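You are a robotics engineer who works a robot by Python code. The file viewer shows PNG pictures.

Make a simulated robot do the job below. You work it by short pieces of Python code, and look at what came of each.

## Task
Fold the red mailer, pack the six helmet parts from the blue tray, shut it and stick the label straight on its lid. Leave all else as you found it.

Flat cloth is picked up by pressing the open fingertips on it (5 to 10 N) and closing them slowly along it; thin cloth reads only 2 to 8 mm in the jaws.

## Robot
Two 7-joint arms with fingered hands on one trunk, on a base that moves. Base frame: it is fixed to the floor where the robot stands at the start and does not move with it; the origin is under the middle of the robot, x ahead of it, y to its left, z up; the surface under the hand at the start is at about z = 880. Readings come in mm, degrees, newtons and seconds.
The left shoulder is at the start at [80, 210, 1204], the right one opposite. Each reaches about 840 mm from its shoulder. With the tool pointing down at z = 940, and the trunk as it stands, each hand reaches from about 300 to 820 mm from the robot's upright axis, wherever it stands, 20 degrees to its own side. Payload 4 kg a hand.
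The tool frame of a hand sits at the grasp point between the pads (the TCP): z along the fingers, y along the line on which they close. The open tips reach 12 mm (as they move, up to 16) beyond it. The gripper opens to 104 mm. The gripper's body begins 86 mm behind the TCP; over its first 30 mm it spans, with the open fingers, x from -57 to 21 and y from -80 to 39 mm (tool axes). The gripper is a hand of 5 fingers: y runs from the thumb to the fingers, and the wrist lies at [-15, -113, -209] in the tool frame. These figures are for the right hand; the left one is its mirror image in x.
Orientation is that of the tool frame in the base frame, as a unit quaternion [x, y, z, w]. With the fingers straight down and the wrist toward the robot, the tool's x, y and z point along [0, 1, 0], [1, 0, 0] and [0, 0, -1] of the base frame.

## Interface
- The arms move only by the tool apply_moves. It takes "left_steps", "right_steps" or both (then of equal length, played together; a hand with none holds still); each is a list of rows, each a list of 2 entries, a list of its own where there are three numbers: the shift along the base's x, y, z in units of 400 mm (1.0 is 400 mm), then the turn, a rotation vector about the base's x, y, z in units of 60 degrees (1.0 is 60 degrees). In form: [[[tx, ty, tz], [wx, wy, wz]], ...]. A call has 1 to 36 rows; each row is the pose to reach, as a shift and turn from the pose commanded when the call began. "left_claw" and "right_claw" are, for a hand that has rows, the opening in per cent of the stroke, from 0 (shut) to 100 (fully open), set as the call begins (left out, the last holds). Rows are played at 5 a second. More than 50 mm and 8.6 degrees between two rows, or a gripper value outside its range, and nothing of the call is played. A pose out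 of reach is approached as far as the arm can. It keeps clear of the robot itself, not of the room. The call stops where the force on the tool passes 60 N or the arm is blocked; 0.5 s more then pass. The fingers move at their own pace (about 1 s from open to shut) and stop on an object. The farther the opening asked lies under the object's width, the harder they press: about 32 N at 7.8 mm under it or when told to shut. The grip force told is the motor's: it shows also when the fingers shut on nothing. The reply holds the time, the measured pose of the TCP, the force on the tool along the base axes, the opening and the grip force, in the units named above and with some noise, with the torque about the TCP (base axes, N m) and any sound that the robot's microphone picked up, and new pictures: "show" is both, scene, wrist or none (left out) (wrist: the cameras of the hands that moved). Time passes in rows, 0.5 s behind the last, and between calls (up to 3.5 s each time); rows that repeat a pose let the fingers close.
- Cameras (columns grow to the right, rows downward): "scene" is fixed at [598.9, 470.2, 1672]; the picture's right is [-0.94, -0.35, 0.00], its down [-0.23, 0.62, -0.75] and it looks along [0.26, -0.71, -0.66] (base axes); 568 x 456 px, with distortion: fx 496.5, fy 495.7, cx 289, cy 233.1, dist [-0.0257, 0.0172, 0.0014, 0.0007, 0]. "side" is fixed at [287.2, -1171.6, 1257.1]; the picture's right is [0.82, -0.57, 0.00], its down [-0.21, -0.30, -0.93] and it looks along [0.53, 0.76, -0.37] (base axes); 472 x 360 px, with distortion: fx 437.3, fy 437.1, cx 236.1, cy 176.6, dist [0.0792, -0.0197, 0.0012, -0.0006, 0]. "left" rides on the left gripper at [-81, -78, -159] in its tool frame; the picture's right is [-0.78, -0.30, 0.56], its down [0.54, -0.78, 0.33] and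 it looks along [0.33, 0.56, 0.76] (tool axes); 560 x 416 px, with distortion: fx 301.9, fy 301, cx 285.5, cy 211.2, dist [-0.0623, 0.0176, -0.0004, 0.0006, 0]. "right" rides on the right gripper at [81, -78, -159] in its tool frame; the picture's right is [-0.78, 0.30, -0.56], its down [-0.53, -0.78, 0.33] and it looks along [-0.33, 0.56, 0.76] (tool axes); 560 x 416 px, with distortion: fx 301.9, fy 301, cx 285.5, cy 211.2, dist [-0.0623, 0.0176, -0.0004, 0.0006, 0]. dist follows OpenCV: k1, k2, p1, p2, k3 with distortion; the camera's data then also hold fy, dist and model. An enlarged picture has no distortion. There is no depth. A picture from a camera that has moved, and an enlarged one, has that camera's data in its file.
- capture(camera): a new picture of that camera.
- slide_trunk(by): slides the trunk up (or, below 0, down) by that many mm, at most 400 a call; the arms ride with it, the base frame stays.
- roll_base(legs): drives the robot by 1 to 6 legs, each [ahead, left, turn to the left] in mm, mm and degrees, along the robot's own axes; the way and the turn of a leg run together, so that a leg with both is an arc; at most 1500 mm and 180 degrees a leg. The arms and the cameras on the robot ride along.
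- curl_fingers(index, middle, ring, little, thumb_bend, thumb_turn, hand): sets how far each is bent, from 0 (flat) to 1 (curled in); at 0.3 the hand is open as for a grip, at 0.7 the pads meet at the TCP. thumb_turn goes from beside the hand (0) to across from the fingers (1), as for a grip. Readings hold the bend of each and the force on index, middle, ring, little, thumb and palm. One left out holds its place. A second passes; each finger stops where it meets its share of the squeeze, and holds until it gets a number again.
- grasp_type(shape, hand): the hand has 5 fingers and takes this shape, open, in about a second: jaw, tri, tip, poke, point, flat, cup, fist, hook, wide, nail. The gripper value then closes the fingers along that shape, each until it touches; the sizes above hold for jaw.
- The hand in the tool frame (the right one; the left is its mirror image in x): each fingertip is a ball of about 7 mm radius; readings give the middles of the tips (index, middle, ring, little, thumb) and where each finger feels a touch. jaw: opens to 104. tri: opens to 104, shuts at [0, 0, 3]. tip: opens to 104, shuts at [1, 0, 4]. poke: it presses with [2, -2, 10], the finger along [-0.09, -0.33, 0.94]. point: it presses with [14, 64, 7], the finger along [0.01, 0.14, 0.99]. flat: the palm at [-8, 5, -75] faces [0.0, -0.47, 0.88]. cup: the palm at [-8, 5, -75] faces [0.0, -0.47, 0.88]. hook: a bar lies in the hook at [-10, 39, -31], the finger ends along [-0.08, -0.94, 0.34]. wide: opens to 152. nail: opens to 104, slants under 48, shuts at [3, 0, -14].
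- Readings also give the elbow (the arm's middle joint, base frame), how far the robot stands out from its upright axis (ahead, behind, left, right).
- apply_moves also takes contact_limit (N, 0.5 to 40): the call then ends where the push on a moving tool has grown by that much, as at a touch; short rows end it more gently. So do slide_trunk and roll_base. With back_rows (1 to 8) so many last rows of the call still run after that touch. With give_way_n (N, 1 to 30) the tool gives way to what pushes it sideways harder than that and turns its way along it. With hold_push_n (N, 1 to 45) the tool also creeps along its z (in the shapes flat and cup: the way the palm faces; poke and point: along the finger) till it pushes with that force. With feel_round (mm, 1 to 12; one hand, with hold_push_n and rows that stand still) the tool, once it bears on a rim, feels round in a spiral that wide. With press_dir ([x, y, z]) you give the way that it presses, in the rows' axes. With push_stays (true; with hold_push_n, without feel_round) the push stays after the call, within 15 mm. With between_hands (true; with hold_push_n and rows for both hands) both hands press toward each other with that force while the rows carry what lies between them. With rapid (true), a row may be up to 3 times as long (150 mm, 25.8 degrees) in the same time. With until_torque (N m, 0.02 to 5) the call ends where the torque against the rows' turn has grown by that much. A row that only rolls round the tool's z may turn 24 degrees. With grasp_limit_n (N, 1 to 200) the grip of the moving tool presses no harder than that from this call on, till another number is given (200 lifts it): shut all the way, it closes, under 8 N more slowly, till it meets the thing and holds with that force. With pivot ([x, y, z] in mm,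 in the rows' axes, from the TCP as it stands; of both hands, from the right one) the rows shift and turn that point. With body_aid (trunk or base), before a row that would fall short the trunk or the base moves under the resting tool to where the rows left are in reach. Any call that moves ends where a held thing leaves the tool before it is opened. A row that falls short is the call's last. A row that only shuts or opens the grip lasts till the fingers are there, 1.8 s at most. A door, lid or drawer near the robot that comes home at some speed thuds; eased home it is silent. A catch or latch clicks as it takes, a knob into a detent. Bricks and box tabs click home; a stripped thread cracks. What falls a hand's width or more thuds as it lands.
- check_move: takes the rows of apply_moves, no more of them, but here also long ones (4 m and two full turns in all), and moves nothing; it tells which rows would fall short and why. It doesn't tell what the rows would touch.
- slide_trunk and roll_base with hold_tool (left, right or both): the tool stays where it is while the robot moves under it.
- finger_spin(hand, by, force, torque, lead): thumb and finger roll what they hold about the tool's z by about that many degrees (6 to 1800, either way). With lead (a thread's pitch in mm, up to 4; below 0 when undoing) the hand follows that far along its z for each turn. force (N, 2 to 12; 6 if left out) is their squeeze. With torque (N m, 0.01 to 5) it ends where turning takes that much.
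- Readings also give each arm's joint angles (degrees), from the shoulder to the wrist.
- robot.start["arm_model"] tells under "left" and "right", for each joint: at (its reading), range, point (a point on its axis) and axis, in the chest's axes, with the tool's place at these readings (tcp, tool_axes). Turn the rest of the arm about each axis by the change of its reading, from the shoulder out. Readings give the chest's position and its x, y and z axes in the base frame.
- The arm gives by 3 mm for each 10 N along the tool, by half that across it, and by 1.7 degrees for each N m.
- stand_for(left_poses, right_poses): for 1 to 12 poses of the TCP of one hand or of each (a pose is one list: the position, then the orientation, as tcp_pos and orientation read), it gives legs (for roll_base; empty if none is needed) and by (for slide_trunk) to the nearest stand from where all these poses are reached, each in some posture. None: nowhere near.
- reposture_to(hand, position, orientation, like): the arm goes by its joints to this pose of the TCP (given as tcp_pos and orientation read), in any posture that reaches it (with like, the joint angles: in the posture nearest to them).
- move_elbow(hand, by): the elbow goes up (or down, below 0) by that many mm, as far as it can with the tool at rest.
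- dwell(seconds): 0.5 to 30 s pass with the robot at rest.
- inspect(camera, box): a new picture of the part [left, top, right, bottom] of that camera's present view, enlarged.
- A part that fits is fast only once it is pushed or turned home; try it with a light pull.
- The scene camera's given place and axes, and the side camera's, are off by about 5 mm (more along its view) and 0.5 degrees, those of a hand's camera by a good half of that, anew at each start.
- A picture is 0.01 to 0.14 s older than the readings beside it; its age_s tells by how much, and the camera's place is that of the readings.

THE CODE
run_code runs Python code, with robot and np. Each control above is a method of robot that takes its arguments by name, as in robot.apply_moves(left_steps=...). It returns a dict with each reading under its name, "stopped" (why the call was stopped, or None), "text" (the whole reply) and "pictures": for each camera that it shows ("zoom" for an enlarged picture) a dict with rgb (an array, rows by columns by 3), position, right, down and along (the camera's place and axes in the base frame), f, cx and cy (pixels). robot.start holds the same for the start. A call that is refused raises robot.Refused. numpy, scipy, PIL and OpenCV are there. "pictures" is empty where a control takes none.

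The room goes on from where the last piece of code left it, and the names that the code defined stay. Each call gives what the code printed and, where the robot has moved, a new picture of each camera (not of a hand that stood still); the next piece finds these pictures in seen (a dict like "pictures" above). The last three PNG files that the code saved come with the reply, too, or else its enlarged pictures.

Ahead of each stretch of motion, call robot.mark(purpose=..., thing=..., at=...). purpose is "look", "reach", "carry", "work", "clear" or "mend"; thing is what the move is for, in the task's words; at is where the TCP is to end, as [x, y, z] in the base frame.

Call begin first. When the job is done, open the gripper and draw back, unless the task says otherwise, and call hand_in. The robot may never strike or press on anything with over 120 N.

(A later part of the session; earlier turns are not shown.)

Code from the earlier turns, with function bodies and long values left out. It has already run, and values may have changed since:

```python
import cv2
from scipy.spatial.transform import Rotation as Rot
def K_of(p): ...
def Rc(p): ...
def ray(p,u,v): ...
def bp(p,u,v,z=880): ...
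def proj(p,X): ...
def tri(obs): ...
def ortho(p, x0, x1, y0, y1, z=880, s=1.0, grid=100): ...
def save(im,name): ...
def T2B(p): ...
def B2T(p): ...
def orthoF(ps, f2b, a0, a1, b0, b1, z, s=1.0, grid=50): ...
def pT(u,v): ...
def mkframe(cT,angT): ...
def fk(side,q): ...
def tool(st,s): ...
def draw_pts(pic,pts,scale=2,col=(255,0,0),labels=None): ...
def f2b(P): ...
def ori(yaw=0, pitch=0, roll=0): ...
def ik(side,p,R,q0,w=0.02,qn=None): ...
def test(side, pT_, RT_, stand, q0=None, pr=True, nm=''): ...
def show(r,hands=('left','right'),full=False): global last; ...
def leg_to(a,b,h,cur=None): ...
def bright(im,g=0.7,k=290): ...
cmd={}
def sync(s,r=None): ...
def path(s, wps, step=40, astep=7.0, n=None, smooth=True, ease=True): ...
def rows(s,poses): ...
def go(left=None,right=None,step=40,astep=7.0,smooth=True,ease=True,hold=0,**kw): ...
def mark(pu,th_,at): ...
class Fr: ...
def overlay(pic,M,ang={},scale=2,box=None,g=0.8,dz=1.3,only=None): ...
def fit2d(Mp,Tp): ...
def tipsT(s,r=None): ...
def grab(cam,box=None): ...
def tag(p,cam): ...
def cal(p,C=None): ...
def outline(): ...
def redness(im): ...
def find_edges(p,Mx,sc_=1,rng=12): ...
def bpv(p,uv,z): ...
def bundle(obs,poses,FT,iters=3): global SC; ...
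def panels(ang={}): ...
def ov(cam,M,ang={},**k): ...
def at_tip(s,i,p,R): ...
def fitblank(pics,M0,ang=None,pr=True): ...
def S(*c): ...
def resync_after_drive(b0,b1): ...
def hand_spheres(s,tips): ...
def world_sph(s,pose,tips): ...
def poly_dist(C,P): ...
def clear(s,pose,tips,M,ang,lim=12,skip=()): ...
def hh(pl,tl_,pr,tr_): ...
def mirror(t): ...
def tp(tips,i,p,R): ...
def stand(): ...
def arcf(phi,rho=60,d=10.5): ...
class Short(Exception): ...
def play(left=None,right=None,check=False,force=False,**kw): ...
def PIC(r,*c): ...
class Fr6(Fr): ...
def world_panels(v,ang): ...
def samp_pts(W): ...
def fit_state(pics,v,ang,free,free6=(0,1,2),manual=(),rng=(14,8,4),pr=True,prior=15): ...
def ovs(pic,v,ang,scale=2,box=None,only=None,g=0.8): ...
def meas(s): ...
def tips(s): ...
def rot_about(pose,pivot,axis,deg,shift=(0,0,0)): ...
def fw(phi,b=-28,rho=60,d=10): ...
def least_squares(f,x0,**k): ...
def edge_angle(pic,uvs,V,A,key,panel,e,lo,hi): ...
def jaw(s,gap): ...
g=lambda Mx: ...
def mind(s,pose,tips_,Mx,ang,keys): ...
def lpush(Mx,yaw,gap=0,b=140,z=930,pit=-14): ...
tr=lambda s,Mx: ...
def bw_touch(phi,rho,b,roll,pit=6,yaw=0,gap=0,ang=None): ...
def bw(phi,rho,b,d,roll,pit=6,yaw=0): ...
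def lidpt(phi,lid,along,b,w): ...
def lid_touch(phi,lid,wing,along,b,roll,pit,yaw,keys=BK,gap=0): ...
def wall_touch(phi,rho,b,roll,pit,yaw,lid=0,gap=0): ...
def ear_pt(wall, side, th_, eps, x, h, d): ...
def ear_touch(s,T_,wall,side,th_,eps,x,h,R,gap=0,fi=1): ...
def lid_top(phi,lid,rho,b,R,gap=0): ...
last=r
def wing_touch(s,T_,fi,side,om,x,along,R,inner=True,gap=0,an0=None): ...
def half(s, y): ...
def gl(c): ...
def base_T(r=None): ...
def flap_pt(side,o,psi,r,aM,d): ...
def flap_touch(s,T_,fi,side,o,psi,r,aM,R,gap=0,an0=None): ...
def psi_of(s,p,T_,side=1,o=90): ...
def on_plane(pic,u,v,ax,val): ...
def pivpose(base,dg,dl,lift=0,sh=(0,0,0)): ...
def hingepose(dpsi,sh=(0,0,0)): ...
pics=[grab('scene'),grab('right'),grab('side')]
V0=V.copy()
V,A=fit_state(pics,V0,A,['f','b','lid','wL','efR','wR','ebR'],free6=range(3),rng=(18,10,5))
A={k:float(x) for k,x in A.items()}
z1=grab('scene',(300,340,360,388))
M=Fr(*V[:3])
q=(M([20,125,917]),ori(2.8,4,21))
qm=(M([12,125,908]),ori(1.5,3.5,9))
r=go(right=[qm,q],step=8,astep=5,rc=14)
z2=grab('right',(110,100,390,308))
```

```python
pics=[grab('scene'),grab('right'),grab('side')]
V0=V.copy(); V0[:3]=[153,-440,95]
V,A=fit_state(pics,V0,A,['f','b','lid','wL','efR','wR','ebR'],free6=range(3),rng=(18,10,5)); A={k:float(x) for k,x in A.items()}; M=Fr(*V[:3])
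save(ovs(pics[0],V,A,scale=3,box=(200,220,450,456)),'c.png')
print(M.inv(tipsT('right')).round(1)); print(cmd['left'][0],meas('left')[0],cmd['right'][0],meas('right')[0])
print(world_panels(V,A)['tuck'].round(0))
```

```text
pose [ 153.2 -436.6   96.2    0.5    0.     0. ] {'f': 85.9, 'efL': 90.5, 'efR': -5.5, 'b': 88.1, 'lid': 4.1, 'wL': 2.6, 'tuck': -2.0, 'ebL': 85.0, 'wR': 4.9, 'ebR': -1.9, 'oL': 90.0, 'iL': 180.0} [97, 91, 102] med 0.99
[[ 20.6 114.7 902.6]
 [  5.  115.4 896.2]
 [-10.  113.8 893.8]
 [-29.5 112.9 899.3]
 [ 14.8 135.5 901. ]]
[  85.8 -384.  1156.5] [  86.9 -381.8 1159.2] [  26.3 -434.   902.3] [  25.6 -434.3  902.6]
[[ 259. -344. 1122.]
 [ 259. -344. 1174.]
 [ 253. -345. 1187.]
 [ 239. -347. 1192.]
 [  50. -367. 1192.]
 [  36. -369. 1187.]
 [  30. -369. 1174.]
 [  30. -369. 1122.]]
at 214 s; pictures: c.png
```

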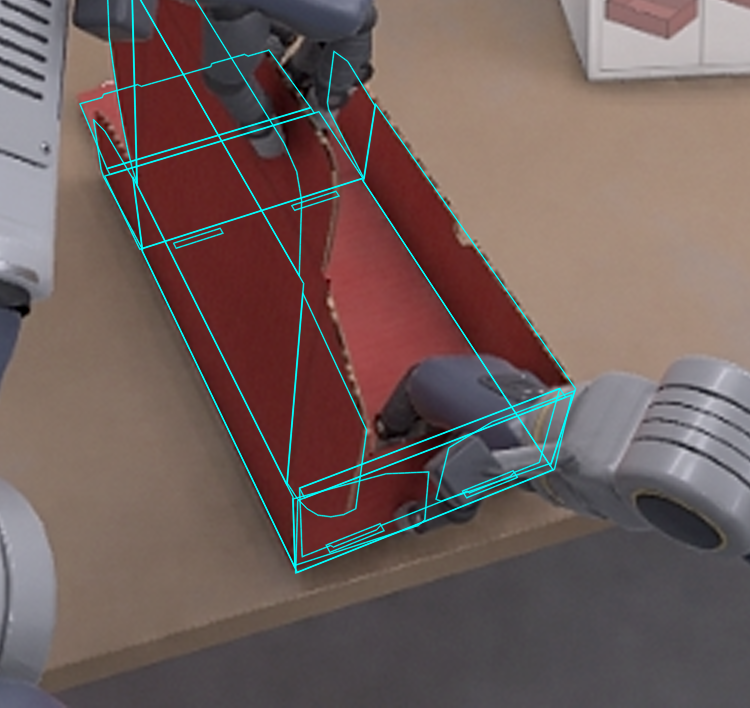

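```python
sync('left'); A['lid']=6
LW=[(cmd['left'][0]+[0,4,62],cmd['left'][1]),([50,-455,1228],ori(-72,0,0)),([5,-490,1150],ori(-35,2,0)),(M([-12,128,1000]),ori(5,4,0))]
RW=[(cmd['right'][0]+[0,-4,40],ori(4,4,14)),(cmd['right'][0]+[-4,-22,92],ori(8,6,5)),([-50,-620,1020],ori(25,15,0)),([-110,-700,1010],ori(35,22,0))]
def both(LW,RW,step=38,astep=7):
    n=max(len(path('left',LW,step,astep)),len(path('right',RW,step,astep)))
    return path('left',LW,step,astep,n=n),path('right',RW,step,astep,n=n)
pl_=path('left',LW,38,7); pr_=path('right',RW,30,7); n=len(pl_); pr_=pr_+[pr_[-1]]*(n-len(pr_))
for a_,b_ in zip(pl_,pr_):
    print(a_[0].round(0),clear('left',a_,jaw('left',46),M,A,lim=12),clear('left',a_,jaw('left',46),M,{**A,'lid':-3},lim=8),'|',b_[0].round(0),clear('right',b_,jaw('right',46),M,A,lim=6),hh(a_,jaw('left',46),b_,jaw('right',46)))
play(left=pl_,right=pr_,check=True)
```

```text
[  87. -379. 1183.] ['tuck-th 12', 'tuck-thT 12'] ['tuck-thT 4', 'tuck-th 4'] | [  26. -435.  921.] [] idxT/cam 140
[  87. -378. 1208.] [] ['tuck-thT 8'] | [  26. -438.  941.] [] idxT/cam 144
[  86. -380. 1223.] [] [] | [  26. -442.  962.] [] idxT/cam 147
[  80. -396. 1225.] [] [] | [  24. -449.  984.] [] idxT/flange 130
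[  68. -421. 1227.] [] [] | [  20. -465.  999.] [] idxT/flange 116
[  56. -446. 1228.] [] [] | [  11. -489. 1006.] [] idxT/palm 114
[  46. -459. 1227.] [] [] | [   1. -514. 1011.] [] idxT/palm 113
[  36. -468. 1221.] [] [] | [ -10. -540. 1015.] [] idxT/palm 110
[  26. -476. 1209.] [] [] | [ -22. -566. 1018.] [] idxT/palm 107
[  16. -483. 1192.] [] [] | [ -34. -591. 1019.] [] idxT/idx 107
[   9. -488. 1174.] [] [] | [ -47. -614. 1020.] [] idxT/idx 113
[   5. -490. 1155.] [] [] | [ -59. -635. 1020.] [] idxT/idx 128
[   5. -490. 1138.] [] [] | [ -72. -654. 1018.] [] idxT/mid 146
[   6. -488. 1119.] [] [] | [ -85. -671. 1016.] [] idxT/mid 164
[   7. -486. 1099.] [] [] | [ -98. -686. 1013.] [] idxT/mid 184
[   9. -483. 1080.] [] [] | [-110. -700. 1010.] [] cam/idx 184
[  12. -479. 1060.] [] [] | [-110. -700. 1010.] [] cam/idx 167
[  16. -474. 1040.] [] [] | [-110. -700. 1010.] [] cam/idx 153
[  21. -469. 1020.] [] [] | [-110. -700. 1010.] [] cam/idx 142
[  27. -462. 1000.] [] [] | [-110. -700. 1010.] [] cam/idx 135
20 rows: every row is in reach
at 214 s; pictures: scene, side
```

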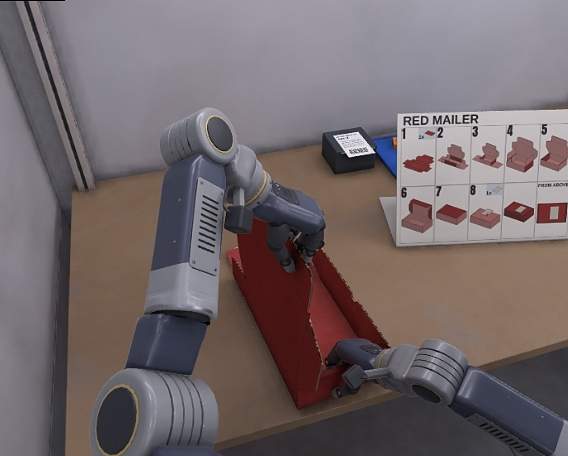

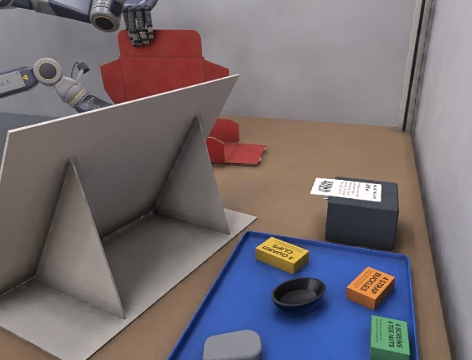

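```python
mark('reach','red mailer: locked side wall, to turn the box',LW[-1][0])
r=play(left=[cmd['left']]+pl_,right=[cmd['right']]+pr_,lc=46,rc=46)
pics=PIC(r,'scene','left','right')+[grab('side')]
A['lid']=0
V,A=fit_state(pics,V,A,['f','b','lid','wL','efR','wR','ebR','tuck'],free6=range(3),rng=(18,10,5)); A={k:float(x) for k,x in A.items()}; M=Fr(*V[:3])
save(ovs(pics[0],V,A,scale=3,box=(200,200,450,456)),'a.png'); save(ovs(pics[1],V,A,scale=2),'b.png')
```

```text
off left [-1.6 -1.5 -5. ] ang 0.6
  off right [-3.7  0.9  5.7] ang 0.7
t 220.6 stopped None {}
  left T [  25.7 -463.8  995. ] yaw,pitch,roll [ 4.5  3.8 -0.1] F [0.6 0.6 0. ] gap 47.5 grip 0.1 ff [0.0, 0.0, 0.0, 0.0, 0.1, 0.0] elbow [-188. -179. 1115.] q [ 23.  57. -80. 100.  19. -91.  69.]
  right T [-113.7 -699.1 1015.7] yaw,pitch,roll [34.8 21.4 -0.1] F [-0.2 -0.2 -0.1] gap 48.2 grip 0.1 ff [0.0, 0.1, 0.0, 0.0, 0.1, 0.0] elbow [-448. -673.  988.] q [ 52.  -7. -17. 130.  51. -93. -52.]
pose [ 154.2 -435.3   97.1    0.5    0.     0. ] {'f': 87.1, 'efL': 90.5, 'efR': -7.2, 'b': 92.8, 'lid': -2.0, 'wL': -8.6, 'tuck': -1.6, 'ebL': 85.0, 'wR': -0.3, 'ebR': -1.7, 'oL': 90.0, 'iL': 180.0} [110, 135, 121, 107] med 0.92
at 221 s; pictures: scene, right, left, side, a.png, b.png
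```

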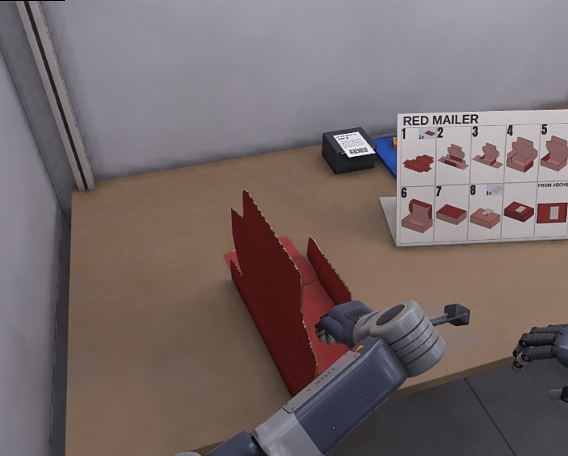

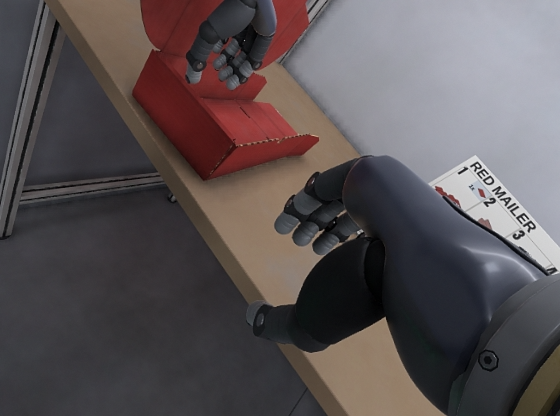

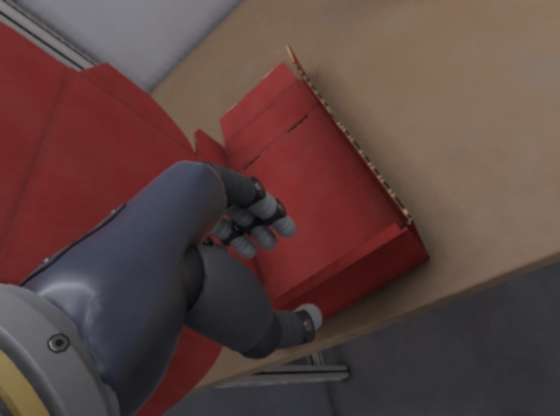

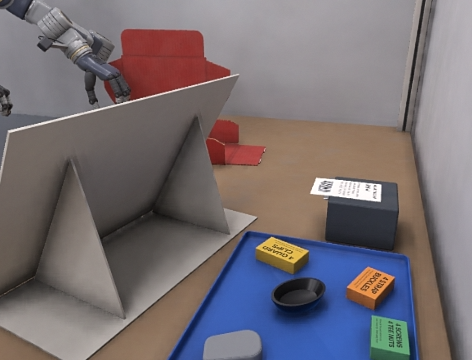

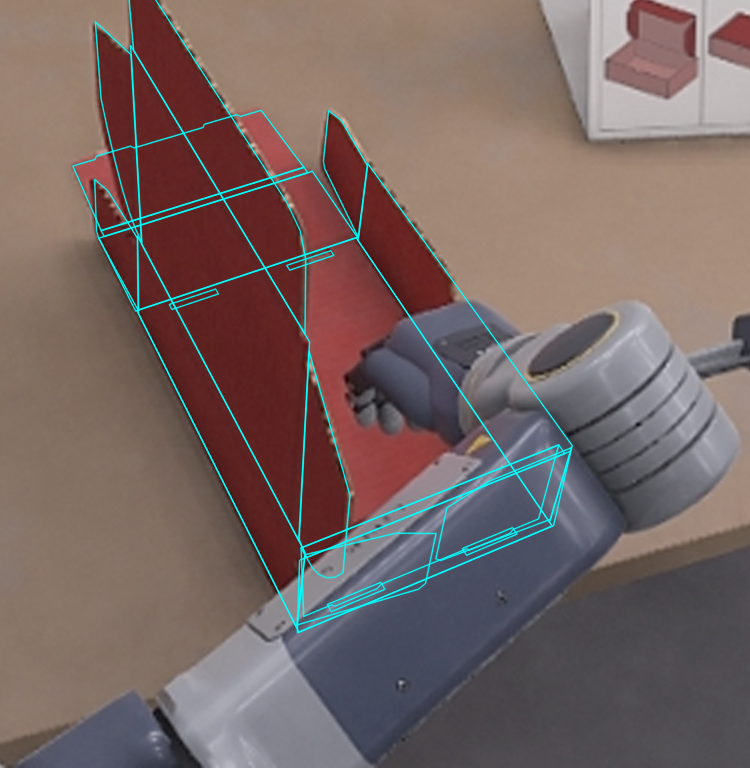

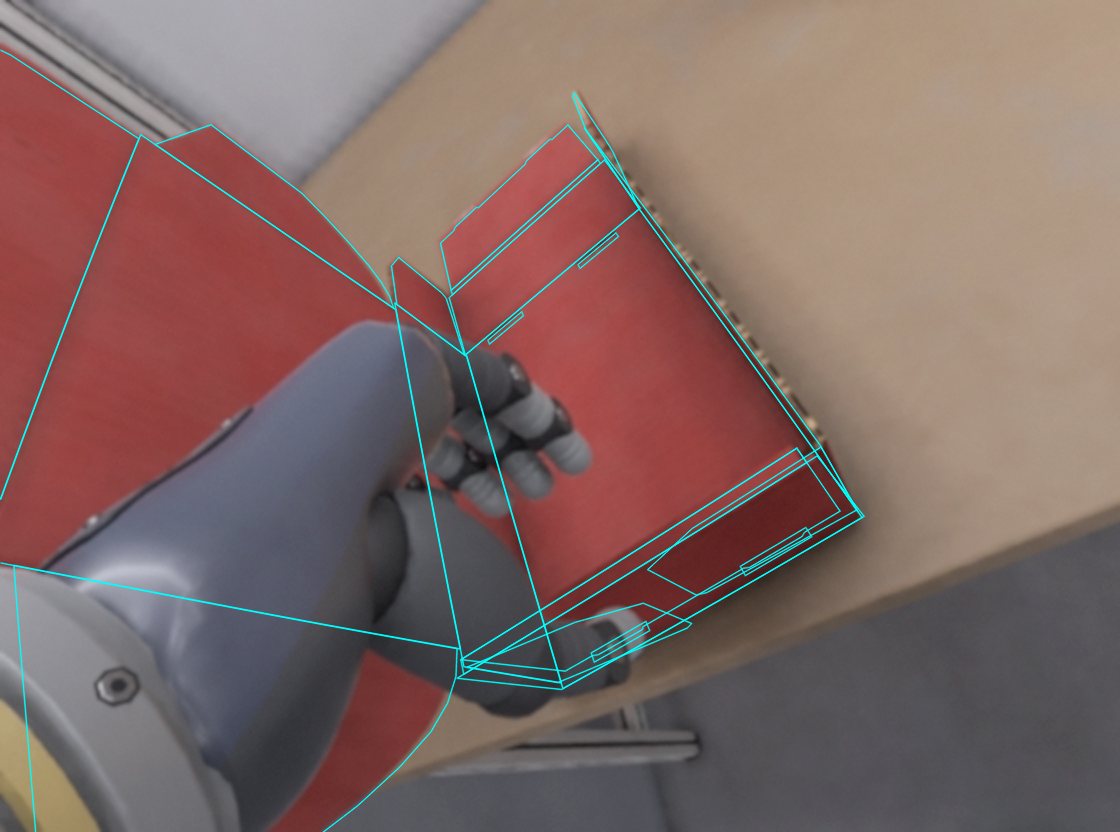

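```python
A['b']=90;A['lid']=1;A['f']=85
g0=(M([-14,127.7,918]),M.ori(-90,4,0) if False else ori(V[2]-90,4,0))
print(g0[0],clear('left',g0,jaw('left',46),M,A,lim=14))
cmd['left']=(cmd['left'][0]+[1,1,3],cmd['left'][1])
mark('reach','red mailer: locked side wall',g0[0])
r=go(left=[g0],step=22)
print(M.inv(meas('left')[0]))
r=play(left=[cmd['left']]*3,lc=0)
print(M.inv(tipsT('left')).round(1),r['left_touch'])
```

```text
[  29.2 -465.   918. ] ['sL-lit 13', 'iL-lit 13']
t 222.7 stopped None {}
  left T [  28.4 -464.9  915.5] yaw,pitch,roll [ 6.3  3.8 -0.1] F [ 0.7 -0.1  0.4] gap 47.5 grip 0.0 ff [0.1, 0.0, 0.1, 0.0, 0.0, 0.0] elbow [-208. -184. 1089.] q [ 24.  50. -87.  92.  10. -81.  75.]
[-13.8 128.5 915.5]
t 225.2 stopped None {}
  left T [  28.3 -464.6  915.3] yaw,pitch,roll [ 6.3  3.8 -0.1] F [ 0.3  0.6 -0.2] gap 2.8 grip 31.2 ff [19.7, 5.5, 2.5, 0.0, 27.5, 0.0] elbow [-208. -184. 1089.] q [ 24.  50. -87.  92.  10. -81.  75.]
[[-20.3 120.7 911.6]
 [ -0.9 122.5 912.9]
 [ 14.  125.2 915.6]
 [ 28.7 124.7 928.2]
 [-14.7 139.9 912.7]] [[-5.5, 3.9, 4.0], [10.4, 1.0, 1.7], [26.0, -1.8, -1.0], None, [-2.0, -7.5, 2.4]]
at 225 s; pictures: scene, left, side
```

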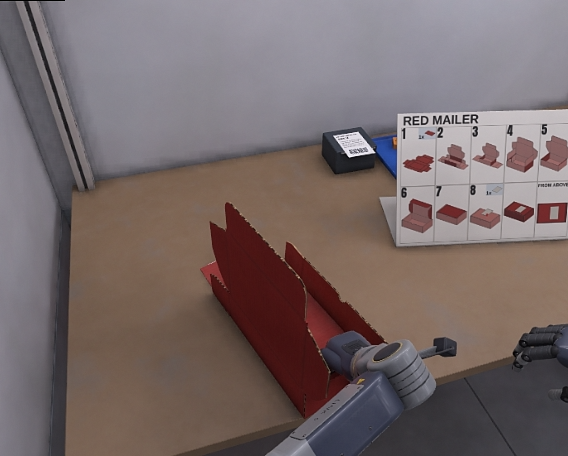

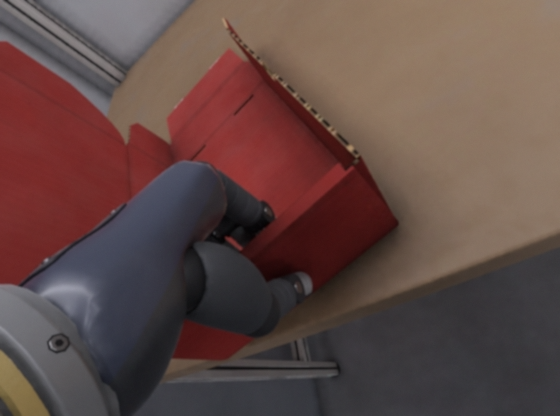

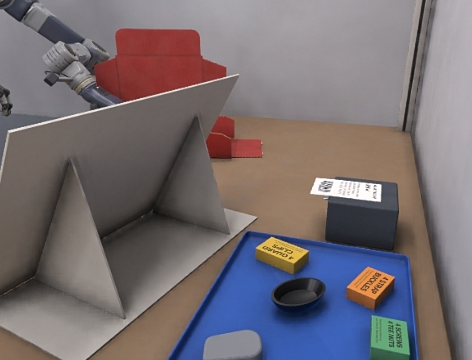

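```python
pics=PIC(r,'scene','left')+[grab('side'),grab('right')]
V0=V.copy(); V0[:3]=[150,-415,106]
V,A=fit_state(pics,V0,A,['f','b','lid','efR','wR','ebR'],free6=range(3),rng=(25,14,8,4)); A={k:float(x) for k,x in A.items()}; M=Fr(*V[:3])
save(ovs(pics[0],V,A,scale=3,box=(180,190,450,456)),'a.png')
sync('left'); pM=M.inv(cmd['left'][0]); RM=M.R.T@cmd['left'][1]; print(pM)
def carry_wps(V0,V1,pM,RM,n=8,dz=0,lag=0):
    o=[]
    for u in np.linspace(0,1,n+1)[1:]:
        v=np.array(V0[:3])*(1-u)+np.array(V1)*u; F=Fr(*v)
        o.append((F(pM)+[0,0,dz*min(1,3*u,3*(1-u))],Rot.from_euler('z',lag*min(1,2*u),degrees=True).as_matrix()@F.R@RM))
    return o
CW=carry_wps(V,[42,-440,0],pM,RM,dz=1.5,lag=-5)
for u,q in zip(np.linspace(0,1,9)[1:],CW):
    v=np.array(V[:3])*(1-u)+np.array([42,-440,0])*u; W=world_panels(np.r_[v,V[3:]],A)
    print(q[0].round(0),'flap corners',W['iR'][[2,-1],:2].round(0).tolist(),'ear',W['efR'][2,:2].round(0),clear('right',meas('right'),jaw('right',46),Fr(*v),A,lim=40))
test('left',CW[-1][0],CW[-1][1],stand(),last['left_joint angles'])
go(left=CW,step=20,astep=6,check=True)
```

```text
pose [ 145.1 -417.3  106.1    0.5    0.     0. ] {'f': 87.5, 'efL': 90.5, 'efR': -9.1, 'b': 91.2, 'lid': -0.3, 'wL': -8.6, 'tuck': -1.6, 'ebL': 85.0, 'wR': -0.4, 'ebR': -2.0, 'oL': 90.0, 'iL': 180.0} [145, 112, 115, 102] med 0.87
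[-13.  125.4 915.3]
[   8. -439.  916.] flap corners [[414.0, -327.0], [422.0, -484.0]] ear [ 343. -507.] []
[  -6. -413.  916.] flap corners [[415.0, -397.0], [386.0, -552.0]] ear [ 305. -556.] []
[ -14. -387.  917.] flap corners [[400.0, -469.0], [337.0, -612.0]] ear [ 257. -598.] []
[ -14. -364.  917.] flap corners [[369.0, -538.0], [275.0, -663.0]] ear [ 200. -630.] []
[ -10. -343.  917.] flap corners [[324.0, -601.0], [203.0, -701.0]] ear [ 138. -652.] []
[   0. -328.  916.] flap corners [[266.0, -655.0], [125.0, -725.0]] ear [  73. -662.] []
[  14. -318.  916.] flap corners [[197.0, -697.0], [44.0, -733.0]] ear [   8. -660.] []
[  29. -315.  915.] flap corners [[120.0, -726.0], [-36.0, -726.0]] ear [ -55. -646.] []
 left err 0 0 [ 33.  55. -55.  50.  83. -96. -96.] elbow [-221. -150. 1102.] wrist [  76. -196. 1117.]
24 rows: every row is in reach
at 225 s; pictures: scene, side, a.png
```

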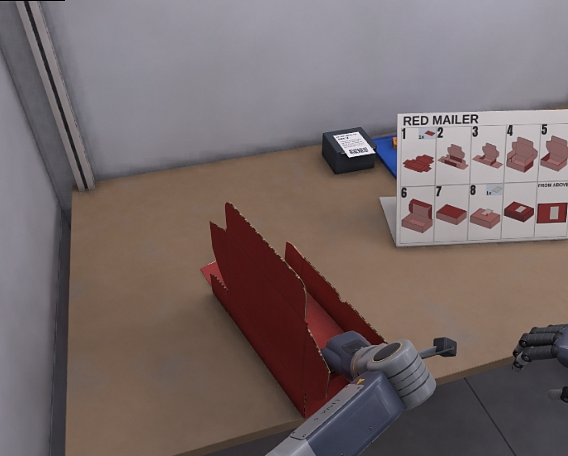

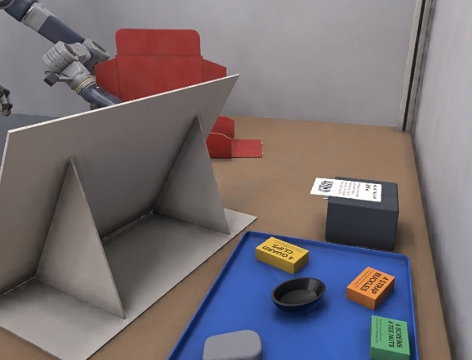

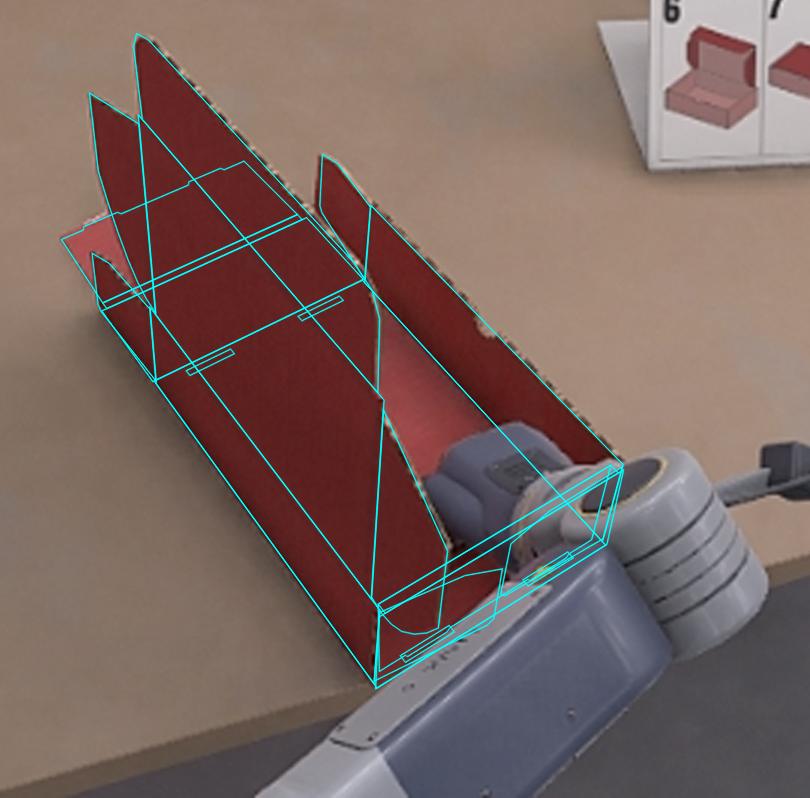

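```python
mark('carry','red mailer: turned so its front faces me',CW[-1][0])
r=go(left=CW,step=20,astep=6)
print(r['left_touch'],r['left_wrist_torque'])
pics=PIC(r,'scene','left')+[grab('side'),grab('right')]
V0=V.copy(); V0[:3]=[48,-440,3]
best=None
for ang in (-4,3,10,17):
    F=Fr(0,0,ang); c=meas('left')[0]-F.R@np.array([pM[0],pM[1],0]); V0[:3]=[c[0],c[1],ang]
    o=fit_state(pics,V0,A,[],free6=range(3),rng=(20,10,5))
save(ovs(pics[0],o[0],A,scale=2),'a.png')
```

```text
t 230.4 stopped None {}
  left T [  29.5 -314.8  915.7] yaw,pitch,roll [-104.5    4.3   -0.2] F [-0.4  0.2  0.5] gap 2.4 grip 32.3 ff [19.6, 7.2, 3.2, 0.0, 29.9, 0.1] elbow [-200.  -97. 1186.] q [ 40.  71. -94.  52. 120. -78. -99.]
[[-6.7, 4.4, 4.5], [8.6, 0.8, 2.2], [26.1, -1.8, 0.2], None, [0.0, -6.6, 2.2]] [-0.01, 0.02, 0.05]
pose [  32.  -439.9   -4.7    0.5    0.     0. ] {'f': 87.5, 'efL': 90.5, 'efR': -9.1, 'b': 91.2, 'lid': -0.3, 'wL': -8.6, 'tuck': -1.6, 'ebL': 85.0, 'wR': -0.4, 'ebR': -2.0, 'oL': 90.0, 'iL': 180.0} [158, 101, 66, 98] med 0.85
pose [  32.  -440.    -4.6    0.5    0.     0. ] {'f': 87.5, 'efL': 90.5, 'efR': -9.1, 'b': 91.2, 'lid': -0.3, 'wL': -8.6, 'tuck': -1.6, 'ebL': 85.0, 'wR': -0.4, 'ebR': -2.0, 'oL': 90.0, 'iL': 180.0} [153, 99, 65, 93] med 0.79
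pose [  48.6 -440.8    5.2    0.5    0.     0. ] {'f': 87.5, 'efL': 90.5, 'efR': -9.1, 'b': 91.2, 'lid': -0.3, 'wL': -8.6, 'tuck': -1.6, 'ebL': 85.0, 'wR': -0.4, 'ebR': -2.0, 'oL': 90.0, 'iL': 180.0} [28, 41, 46, 36] med 1.84
pose [  68.6 -424.3   17.4    0.5    0.     0. ] {'f': 87.5, 'efL': 90.5, 'efR': -9.1, 'b': 91.2, 'lid': -0.3, 'wL': -8.6, 'tuck': -1.6, 'ebL': 85.0, 'wR': -0.4, 'ebR': -2.0, 'oL': 90.0, 'iL': 180.0} [25, 23, 27, 26] med 1.79
at 230 s; pictures: scene, left, side, a.png
```

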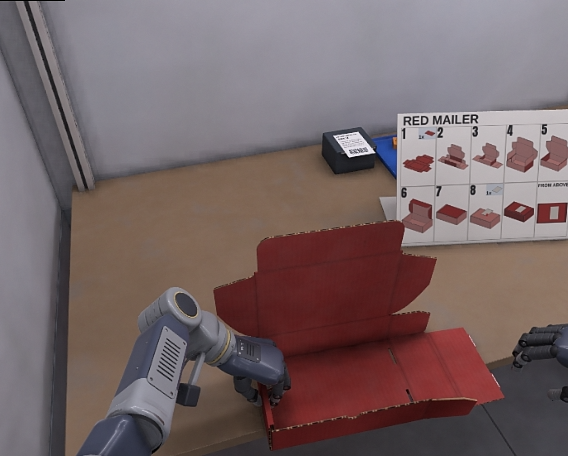

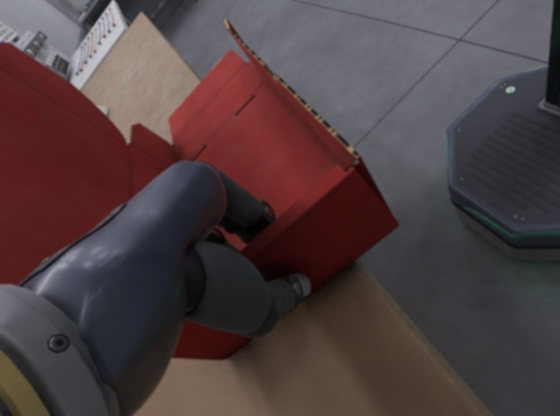

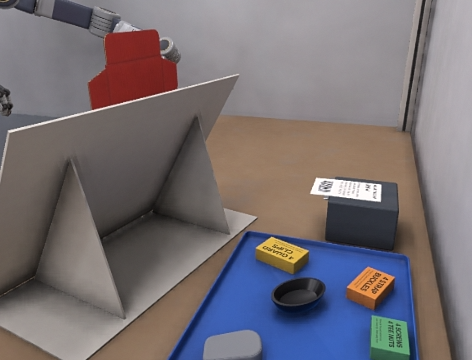

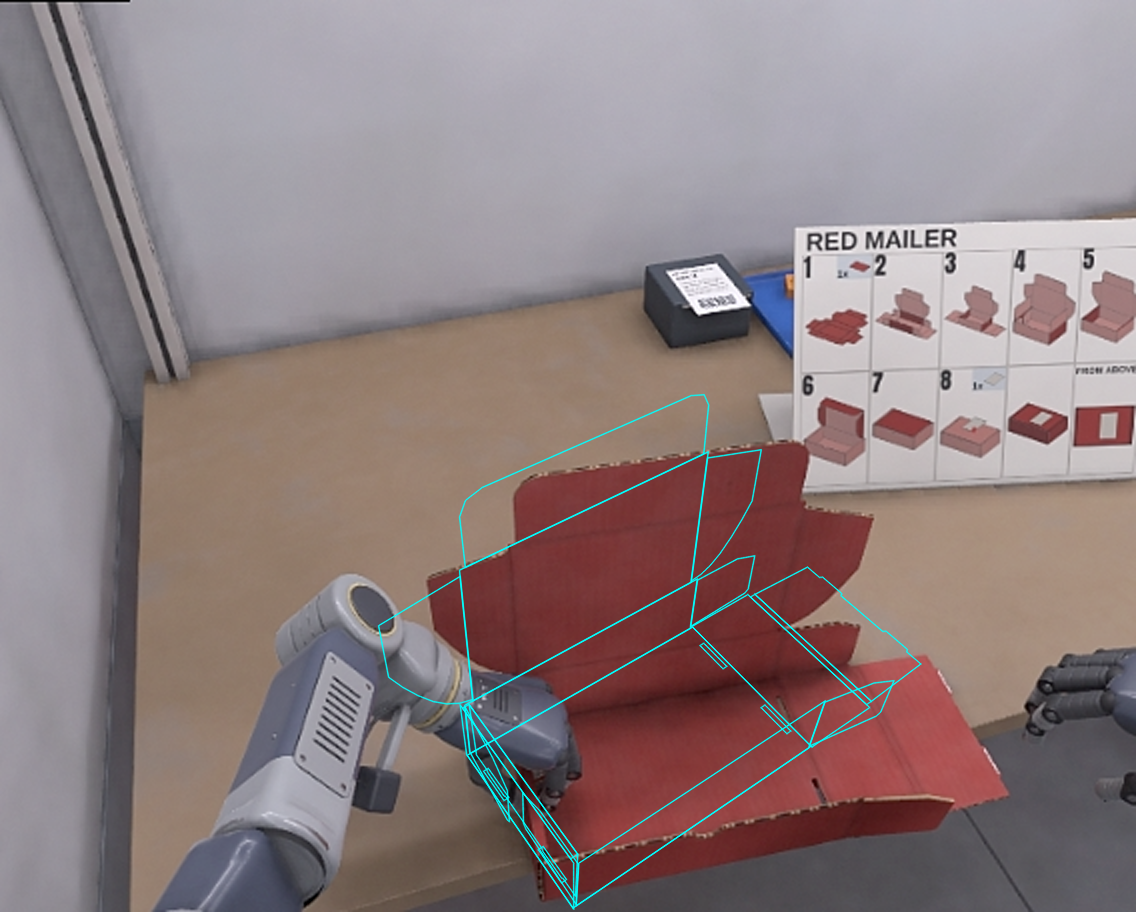

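```python
V0[:3]=[32,-440,-4.6]
V,A=fit_state(pics,V0,A,['f','b','lid','efR','wR','ebR','wL','tuck'],free6=range(3),rng=(10,5)); A={k:float(x) for k,x in A.items()}; M=Fr(*V[:3])
save(ovs(pics[0],V,A,scale=3,box=(200,200,520,456)),'a.png')
TC=jaw('right',0); TLs=np.array(tips('left'))
BG=[]
for eps,gap,yaw,pit,rol,x in ((-2,9,52,38,8,66),(20,0,50,38,6,64),(45,0,44,36,4,60),(70,0,36,34,2,56),(95,0,26,32,0,56),(120,0,16,30,0,58),(145,0,8,30,0,60),(168,0,4,30,0,62)):
    R_=ori(yaw,pit,rol)
    p_,m_,d_,an=ear_touch('right',TC,1,-1,A['b'],eps,x,40,R_,gap=gap,fi=0); BG.append(p_)
    print(eps,M.inv(p_[0]).round(0),m_[2],round(d_,1),clear('right',p_,TC,M,an,lim=16),hh(cmd['left'],TLs,p_,TC))
```

```text
pose [  33.3 -439.5   -4.9    0.5    0.     0. ] {'f': 86.4, 'efL': 90.5, 'efR': -8.3, 'b': 90.6, 'lid': 0.8, 'wL': -6.2, 'tuck': 1.5, 'ebL': 85.0, 'wR': 1.1, 'ebR': 0.3, 'oL': 90.0, 'iL': 180.0} [156, 104, 66, 100] med 0.56
-2 [ 113. -203.  919.] th 26.2 ['ebR-th 9', 'ebR-thT 13', 'ebR-idx 13'] ring/idxT 289
20 [  72. -202.  919.] idx 10.5 ['ebR-idx 0', 'ebR-idxT 1', 'ebR-thT 3'] mid/idxT 275
45 [  47. -187.  919.] idx 9.0 ['ebR-idx 0', 'ebR-idxT 0', 'ebR-thT 6'] mid/idxT 254
70 [  32. -165.  920.] idxT 9.0 ['ebR-idxT 0', 'ebR-idx 1', 'ebR-thT 9'] mid/idxT 231
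95 [  23. -141.  920.] idxT 9.0 ['ebR-idxT 0', 'ebR-idx 1', 'ebR-mid 8'] mid/idx 205
120 [  24. -115.  920.] idxT 9.0 ['ebR-idxT 0', 'ebR-idx 1', 'ebR-mid 3'] mid/idx 180
145 [ 33. -93. 921.] mid 12.1 ['ebR-mid 0', 'ebR-idxT 3', 'ebR-idx 5'] idx/cam 157
168 [ 46. -78. 921.] mid 18.1 ['b-mid 8', 'b-ring 11', 'lid-mid 7', 'lid-ring 10', 'ebR-mid 0', 'ebR-ring 6', 'ebR-idxT 9', 'wR-ring 16'] idx/cam 126
at 230 s; pictures: a.png
```

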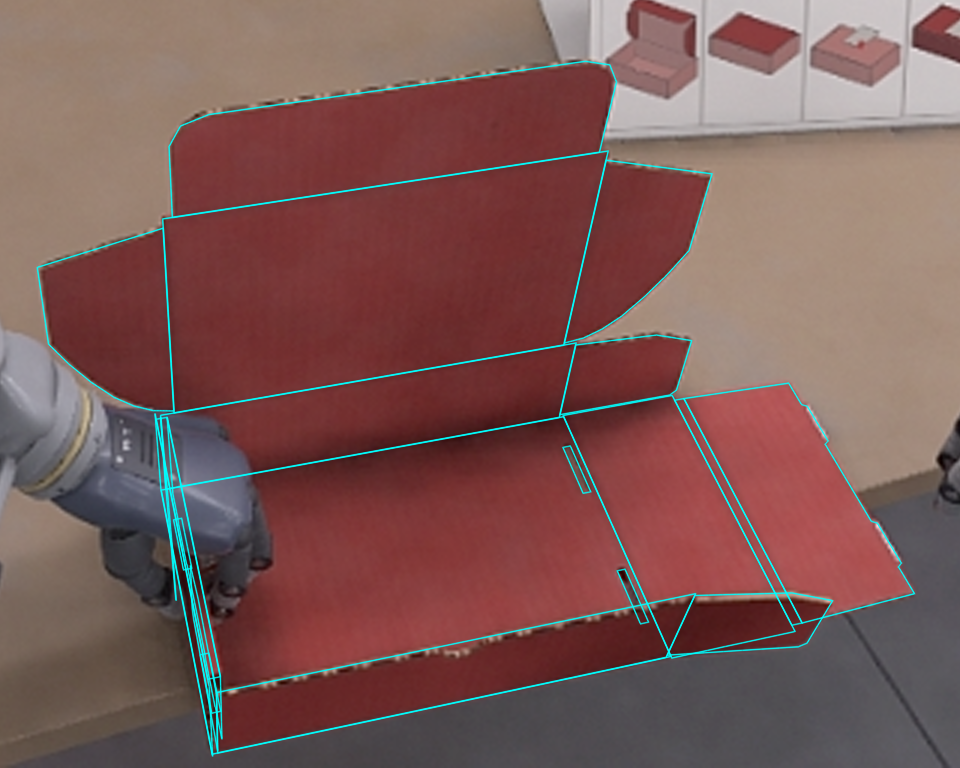

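```python
BG=[]
for eps,gap,yaw,pit,rol,x,hh_,tb in ((-2,8,52,38,8,64,40,90),(20,0,50,38,6,63,40,91),(45,0,44,36,4,60,41,91),(70,0,36,35,2,56,43,91),(95,0,26,34,0,56,45,91),(120,0,16,33,0,58,47,90),(145,0,8,33,0,60,48,89),(168,0,3,33,0,62,48,88)):
    R_=ori(yaw,pit,rol)
    p_,m_,d_,an=ear_touch('right',TC,1,-1,tb,eps,x,hh_,R_,gap=gap,fi=0); BG.append(p_)
    print(eps,M.inv(p_[0]).round(0),m_[2],round(d_,1),clear('right',p_,TC,M,an,lim=14))
w1=(M([40,-275,1000]),ori(46,32,4)); w2=(M([112,-255,940]),BG[0][1])
sync('right')
for q in path('right',[w1,w2,BG[0]],step=25): print(M.inv(q[0]).round(0),clear('right',q,TC,M,A,lim=16))
go(right=[w1,w2]+BG,step=28,check=True)
```

```text
-2 [ 113. -201.  919.] th 26.0 ['ebR-th 8', 'ebR-idx 13', 'ebR-thT 13']
20 [  72. -201.  919.] idx 10.4 ['ebR-idx 0', 'ebR-idxT 1', 'ebR-th 2']
45 [  47. -187.  920.] idxT 9.0 ['ebR-idxT 0', 'ebR-idx 0', 'ebR-thT 6']
70 [  32. -165.  922.] idxT 9.0 ['ebR-idxT 0', 'ebR-idx 1', 'ebR-thT 9']
95 [  23. -141.  924.] idxT 9.0 ['ebR-idxT 0', 'ebR-idx 1', 'ebR-mid 9']
120 [  24. -115.  928.] idxT 9.0 ['ebR-idxT 0', 'ebR-idx 2', 'ebR-mid 4']
145 [ 37. -92. 929.] mid 9.1 ['ebR-mid 0', 'ebR-idxT 0', 'ebR-idx 3']
168 [ 52. -77. 929.] mid 14.2 ['b-mid 9', 'b-ring 11', 'lid-mid 7', 'lid-ring 11', 'ebR-mid 0', 'ebR-ring 5', 'ebR-idxT 5']
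[-109. -273. 1016.] []
[ -93. -275. 1015.] []
[ -77. -276. 1015.] []
[ -59. -277. 1013.] []
[ -40. -278. 1012.] []
[ -19. -278. 1010.] []
[   3. -277. 1007.] []
[  25. -276. 1003.] []
[  47. -274.  998.] []
[  67. -271.  987.] []
[  83. -268.  974.] []
[  98. -263.  960.] []
[ 109. -258.  945.] []
[ 114. -246.  933.] []
[ 114. -231.  927.] []
[ 114. -216.  922.] []
[ 113. -201.  919.] ['ebR-th 11']
26 rows: every row is in reach
at 230 s; pictures: scene, side
```

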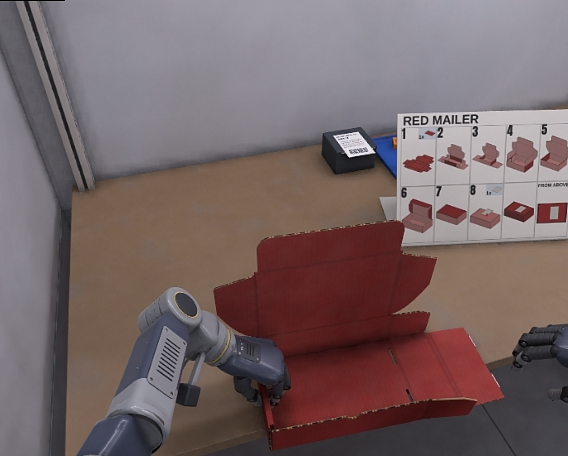

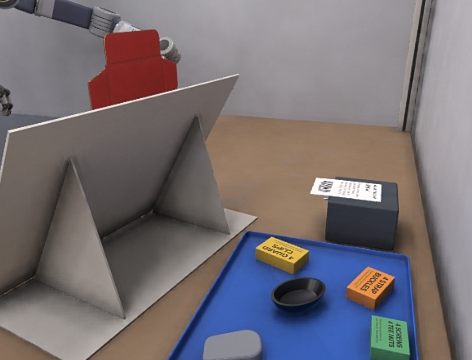

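```python
mark('work','red mailer: held down by its locked wall',cmd['left'][0])
LHOLD=meas('left')
r=play(left=[cmd['left']]*5,hold_push_n=20,push_stays=True,press_dir=[0,0,-1])
print(M.inv(tipsT('left')).round(1))
pics=PIC(r,'scene')+[grab('side'),grab('right')]
V1,A1=fit_state(pics,V,A,['f','b','lid','efR','wR','ebR'],free6=range(3),rng=(10,5))
print('shift at ear',(Fr(*V1[:3])([85,-190,920])-M([85,-190,920])).round(1))
```

```text
off left [-0.4  1.3 -1.5] ang 0.5
t 231.6 stopped None {}
  left T [  28.6 -313.4  913.8] yaw,pitch,roll [-104.6    4.2    0. ] F [-1.9  2.8 22.3] gap 2.4 grip 32.1 ff [20.1, 7.4, 3.9, 0.0, 33.4, 0.0] elbow [-201. -101. 1187.] q [  39.   71.  -94.   51.  119.  -79. -100.]
[[-23.2 118.6 910.2]
 [ -5.6 117.7 911.4]
 [ 11.3 117.8 914.1]
 [ 25.7 115.  926.8]
 [-15.8 135.7 910.6]]
pose [  31.5 -439.3   -5.4    0.5    0.     0. ] {'f': 83.6, 'efL': 90.5, 'efR': -7.9, 'b': 90.6, 'lid': 0.8, 'wL': -6.2, 'tuck': 1.5, 'ebL': 85.0, 'wR': 0.9, 'ebR': 0.1, 'oL': 90.0, 'iL': 180.0} [170, 66, 99] med 0.54
shift at ear [-3.7 -0.4  0. ]
at 232 s; pictures: scene, side
```

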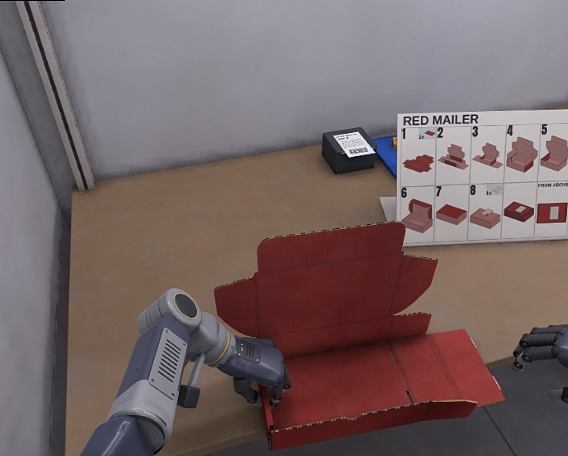

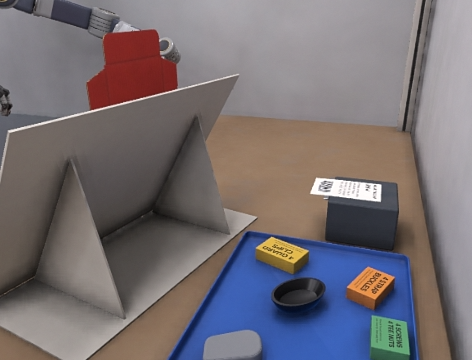

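```python
def remap(poses,M0,M1): return [(M1(M0.inv(p)),M1.R@M0.R.T@R_) for p,R_ in poses]
M0=M; V=V1; A={k:float(x) for k,x in A1.items()}; M=Fr(*V[:3])
WP=remap([w1,w2]+BG,M0,M)
mark('work','red mailer: right back ear, folded in',WP[-1][0])
r=go(right=WP,step=26,hold=1,rc=0); show(r,('left',))
pics=PIC(r,'scene','right')+[grab('side')]; A['ebR']=166
V,A=fit_state(pics,V,A,['f','b','lid','efR','wR'],free6=range(3),rng=(14,8,4)); A={k:float(x) for k,x in A.items()}; M=Fr(*V[:3])
save(ovs(pics[0],V,A,scale=3,box=(200,200,520,456)),'a.png'); save(ovs(pics[1],V,A,scale=2),'b.png')
```

```text
off right [ 4.6 -1.4 -1.6] ang 0.2
t 238.0 stopped None {}
  right T [  80.6 -522.6  927.8] yaw,pitch,roll [ 2.5 33.  -0.2] F [-0.8  0.3  0.4] gap 0.0 grip 32.2 ff [0.1, 1.1, 0.0, 0.0, 0.0, 0.0] elbow [-357. -732.  987.] q [  6.  13. -44.  88. -43. -44.  56.]
t 238.0 stopped None {}
  left T [  28.9 -313.4  913.7] yaw,pitch,roll [-104.7    4.4    0. ] F [-0.5  0.9 20.3] gap 2.5 grip 32.0 ff [21.1, 7.1, 3.3, 0.1, 33.0, 0.0] elbow [-201. -101. 1187.] q [  39.   71.  -94.   51.  119.  -79. -100.]
pose [  33.7 -439.5   -4.9    0.5    0.     0. ] {'f': 83.0, 'efL': 90.5, 'efR': -7.9, 'b': 90.6, 'lid': 0.8, 'wL': -6.2, 'tuck': 1.5, 'ebL': 85.0, 'wR': 1.3, 'ebR': 166.0, 'oL': 90.0, 'iL': 180.0} [132, 30, 66] med 0.48
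at 238 s; pictures: scene, right, side, a.png, b.png
```

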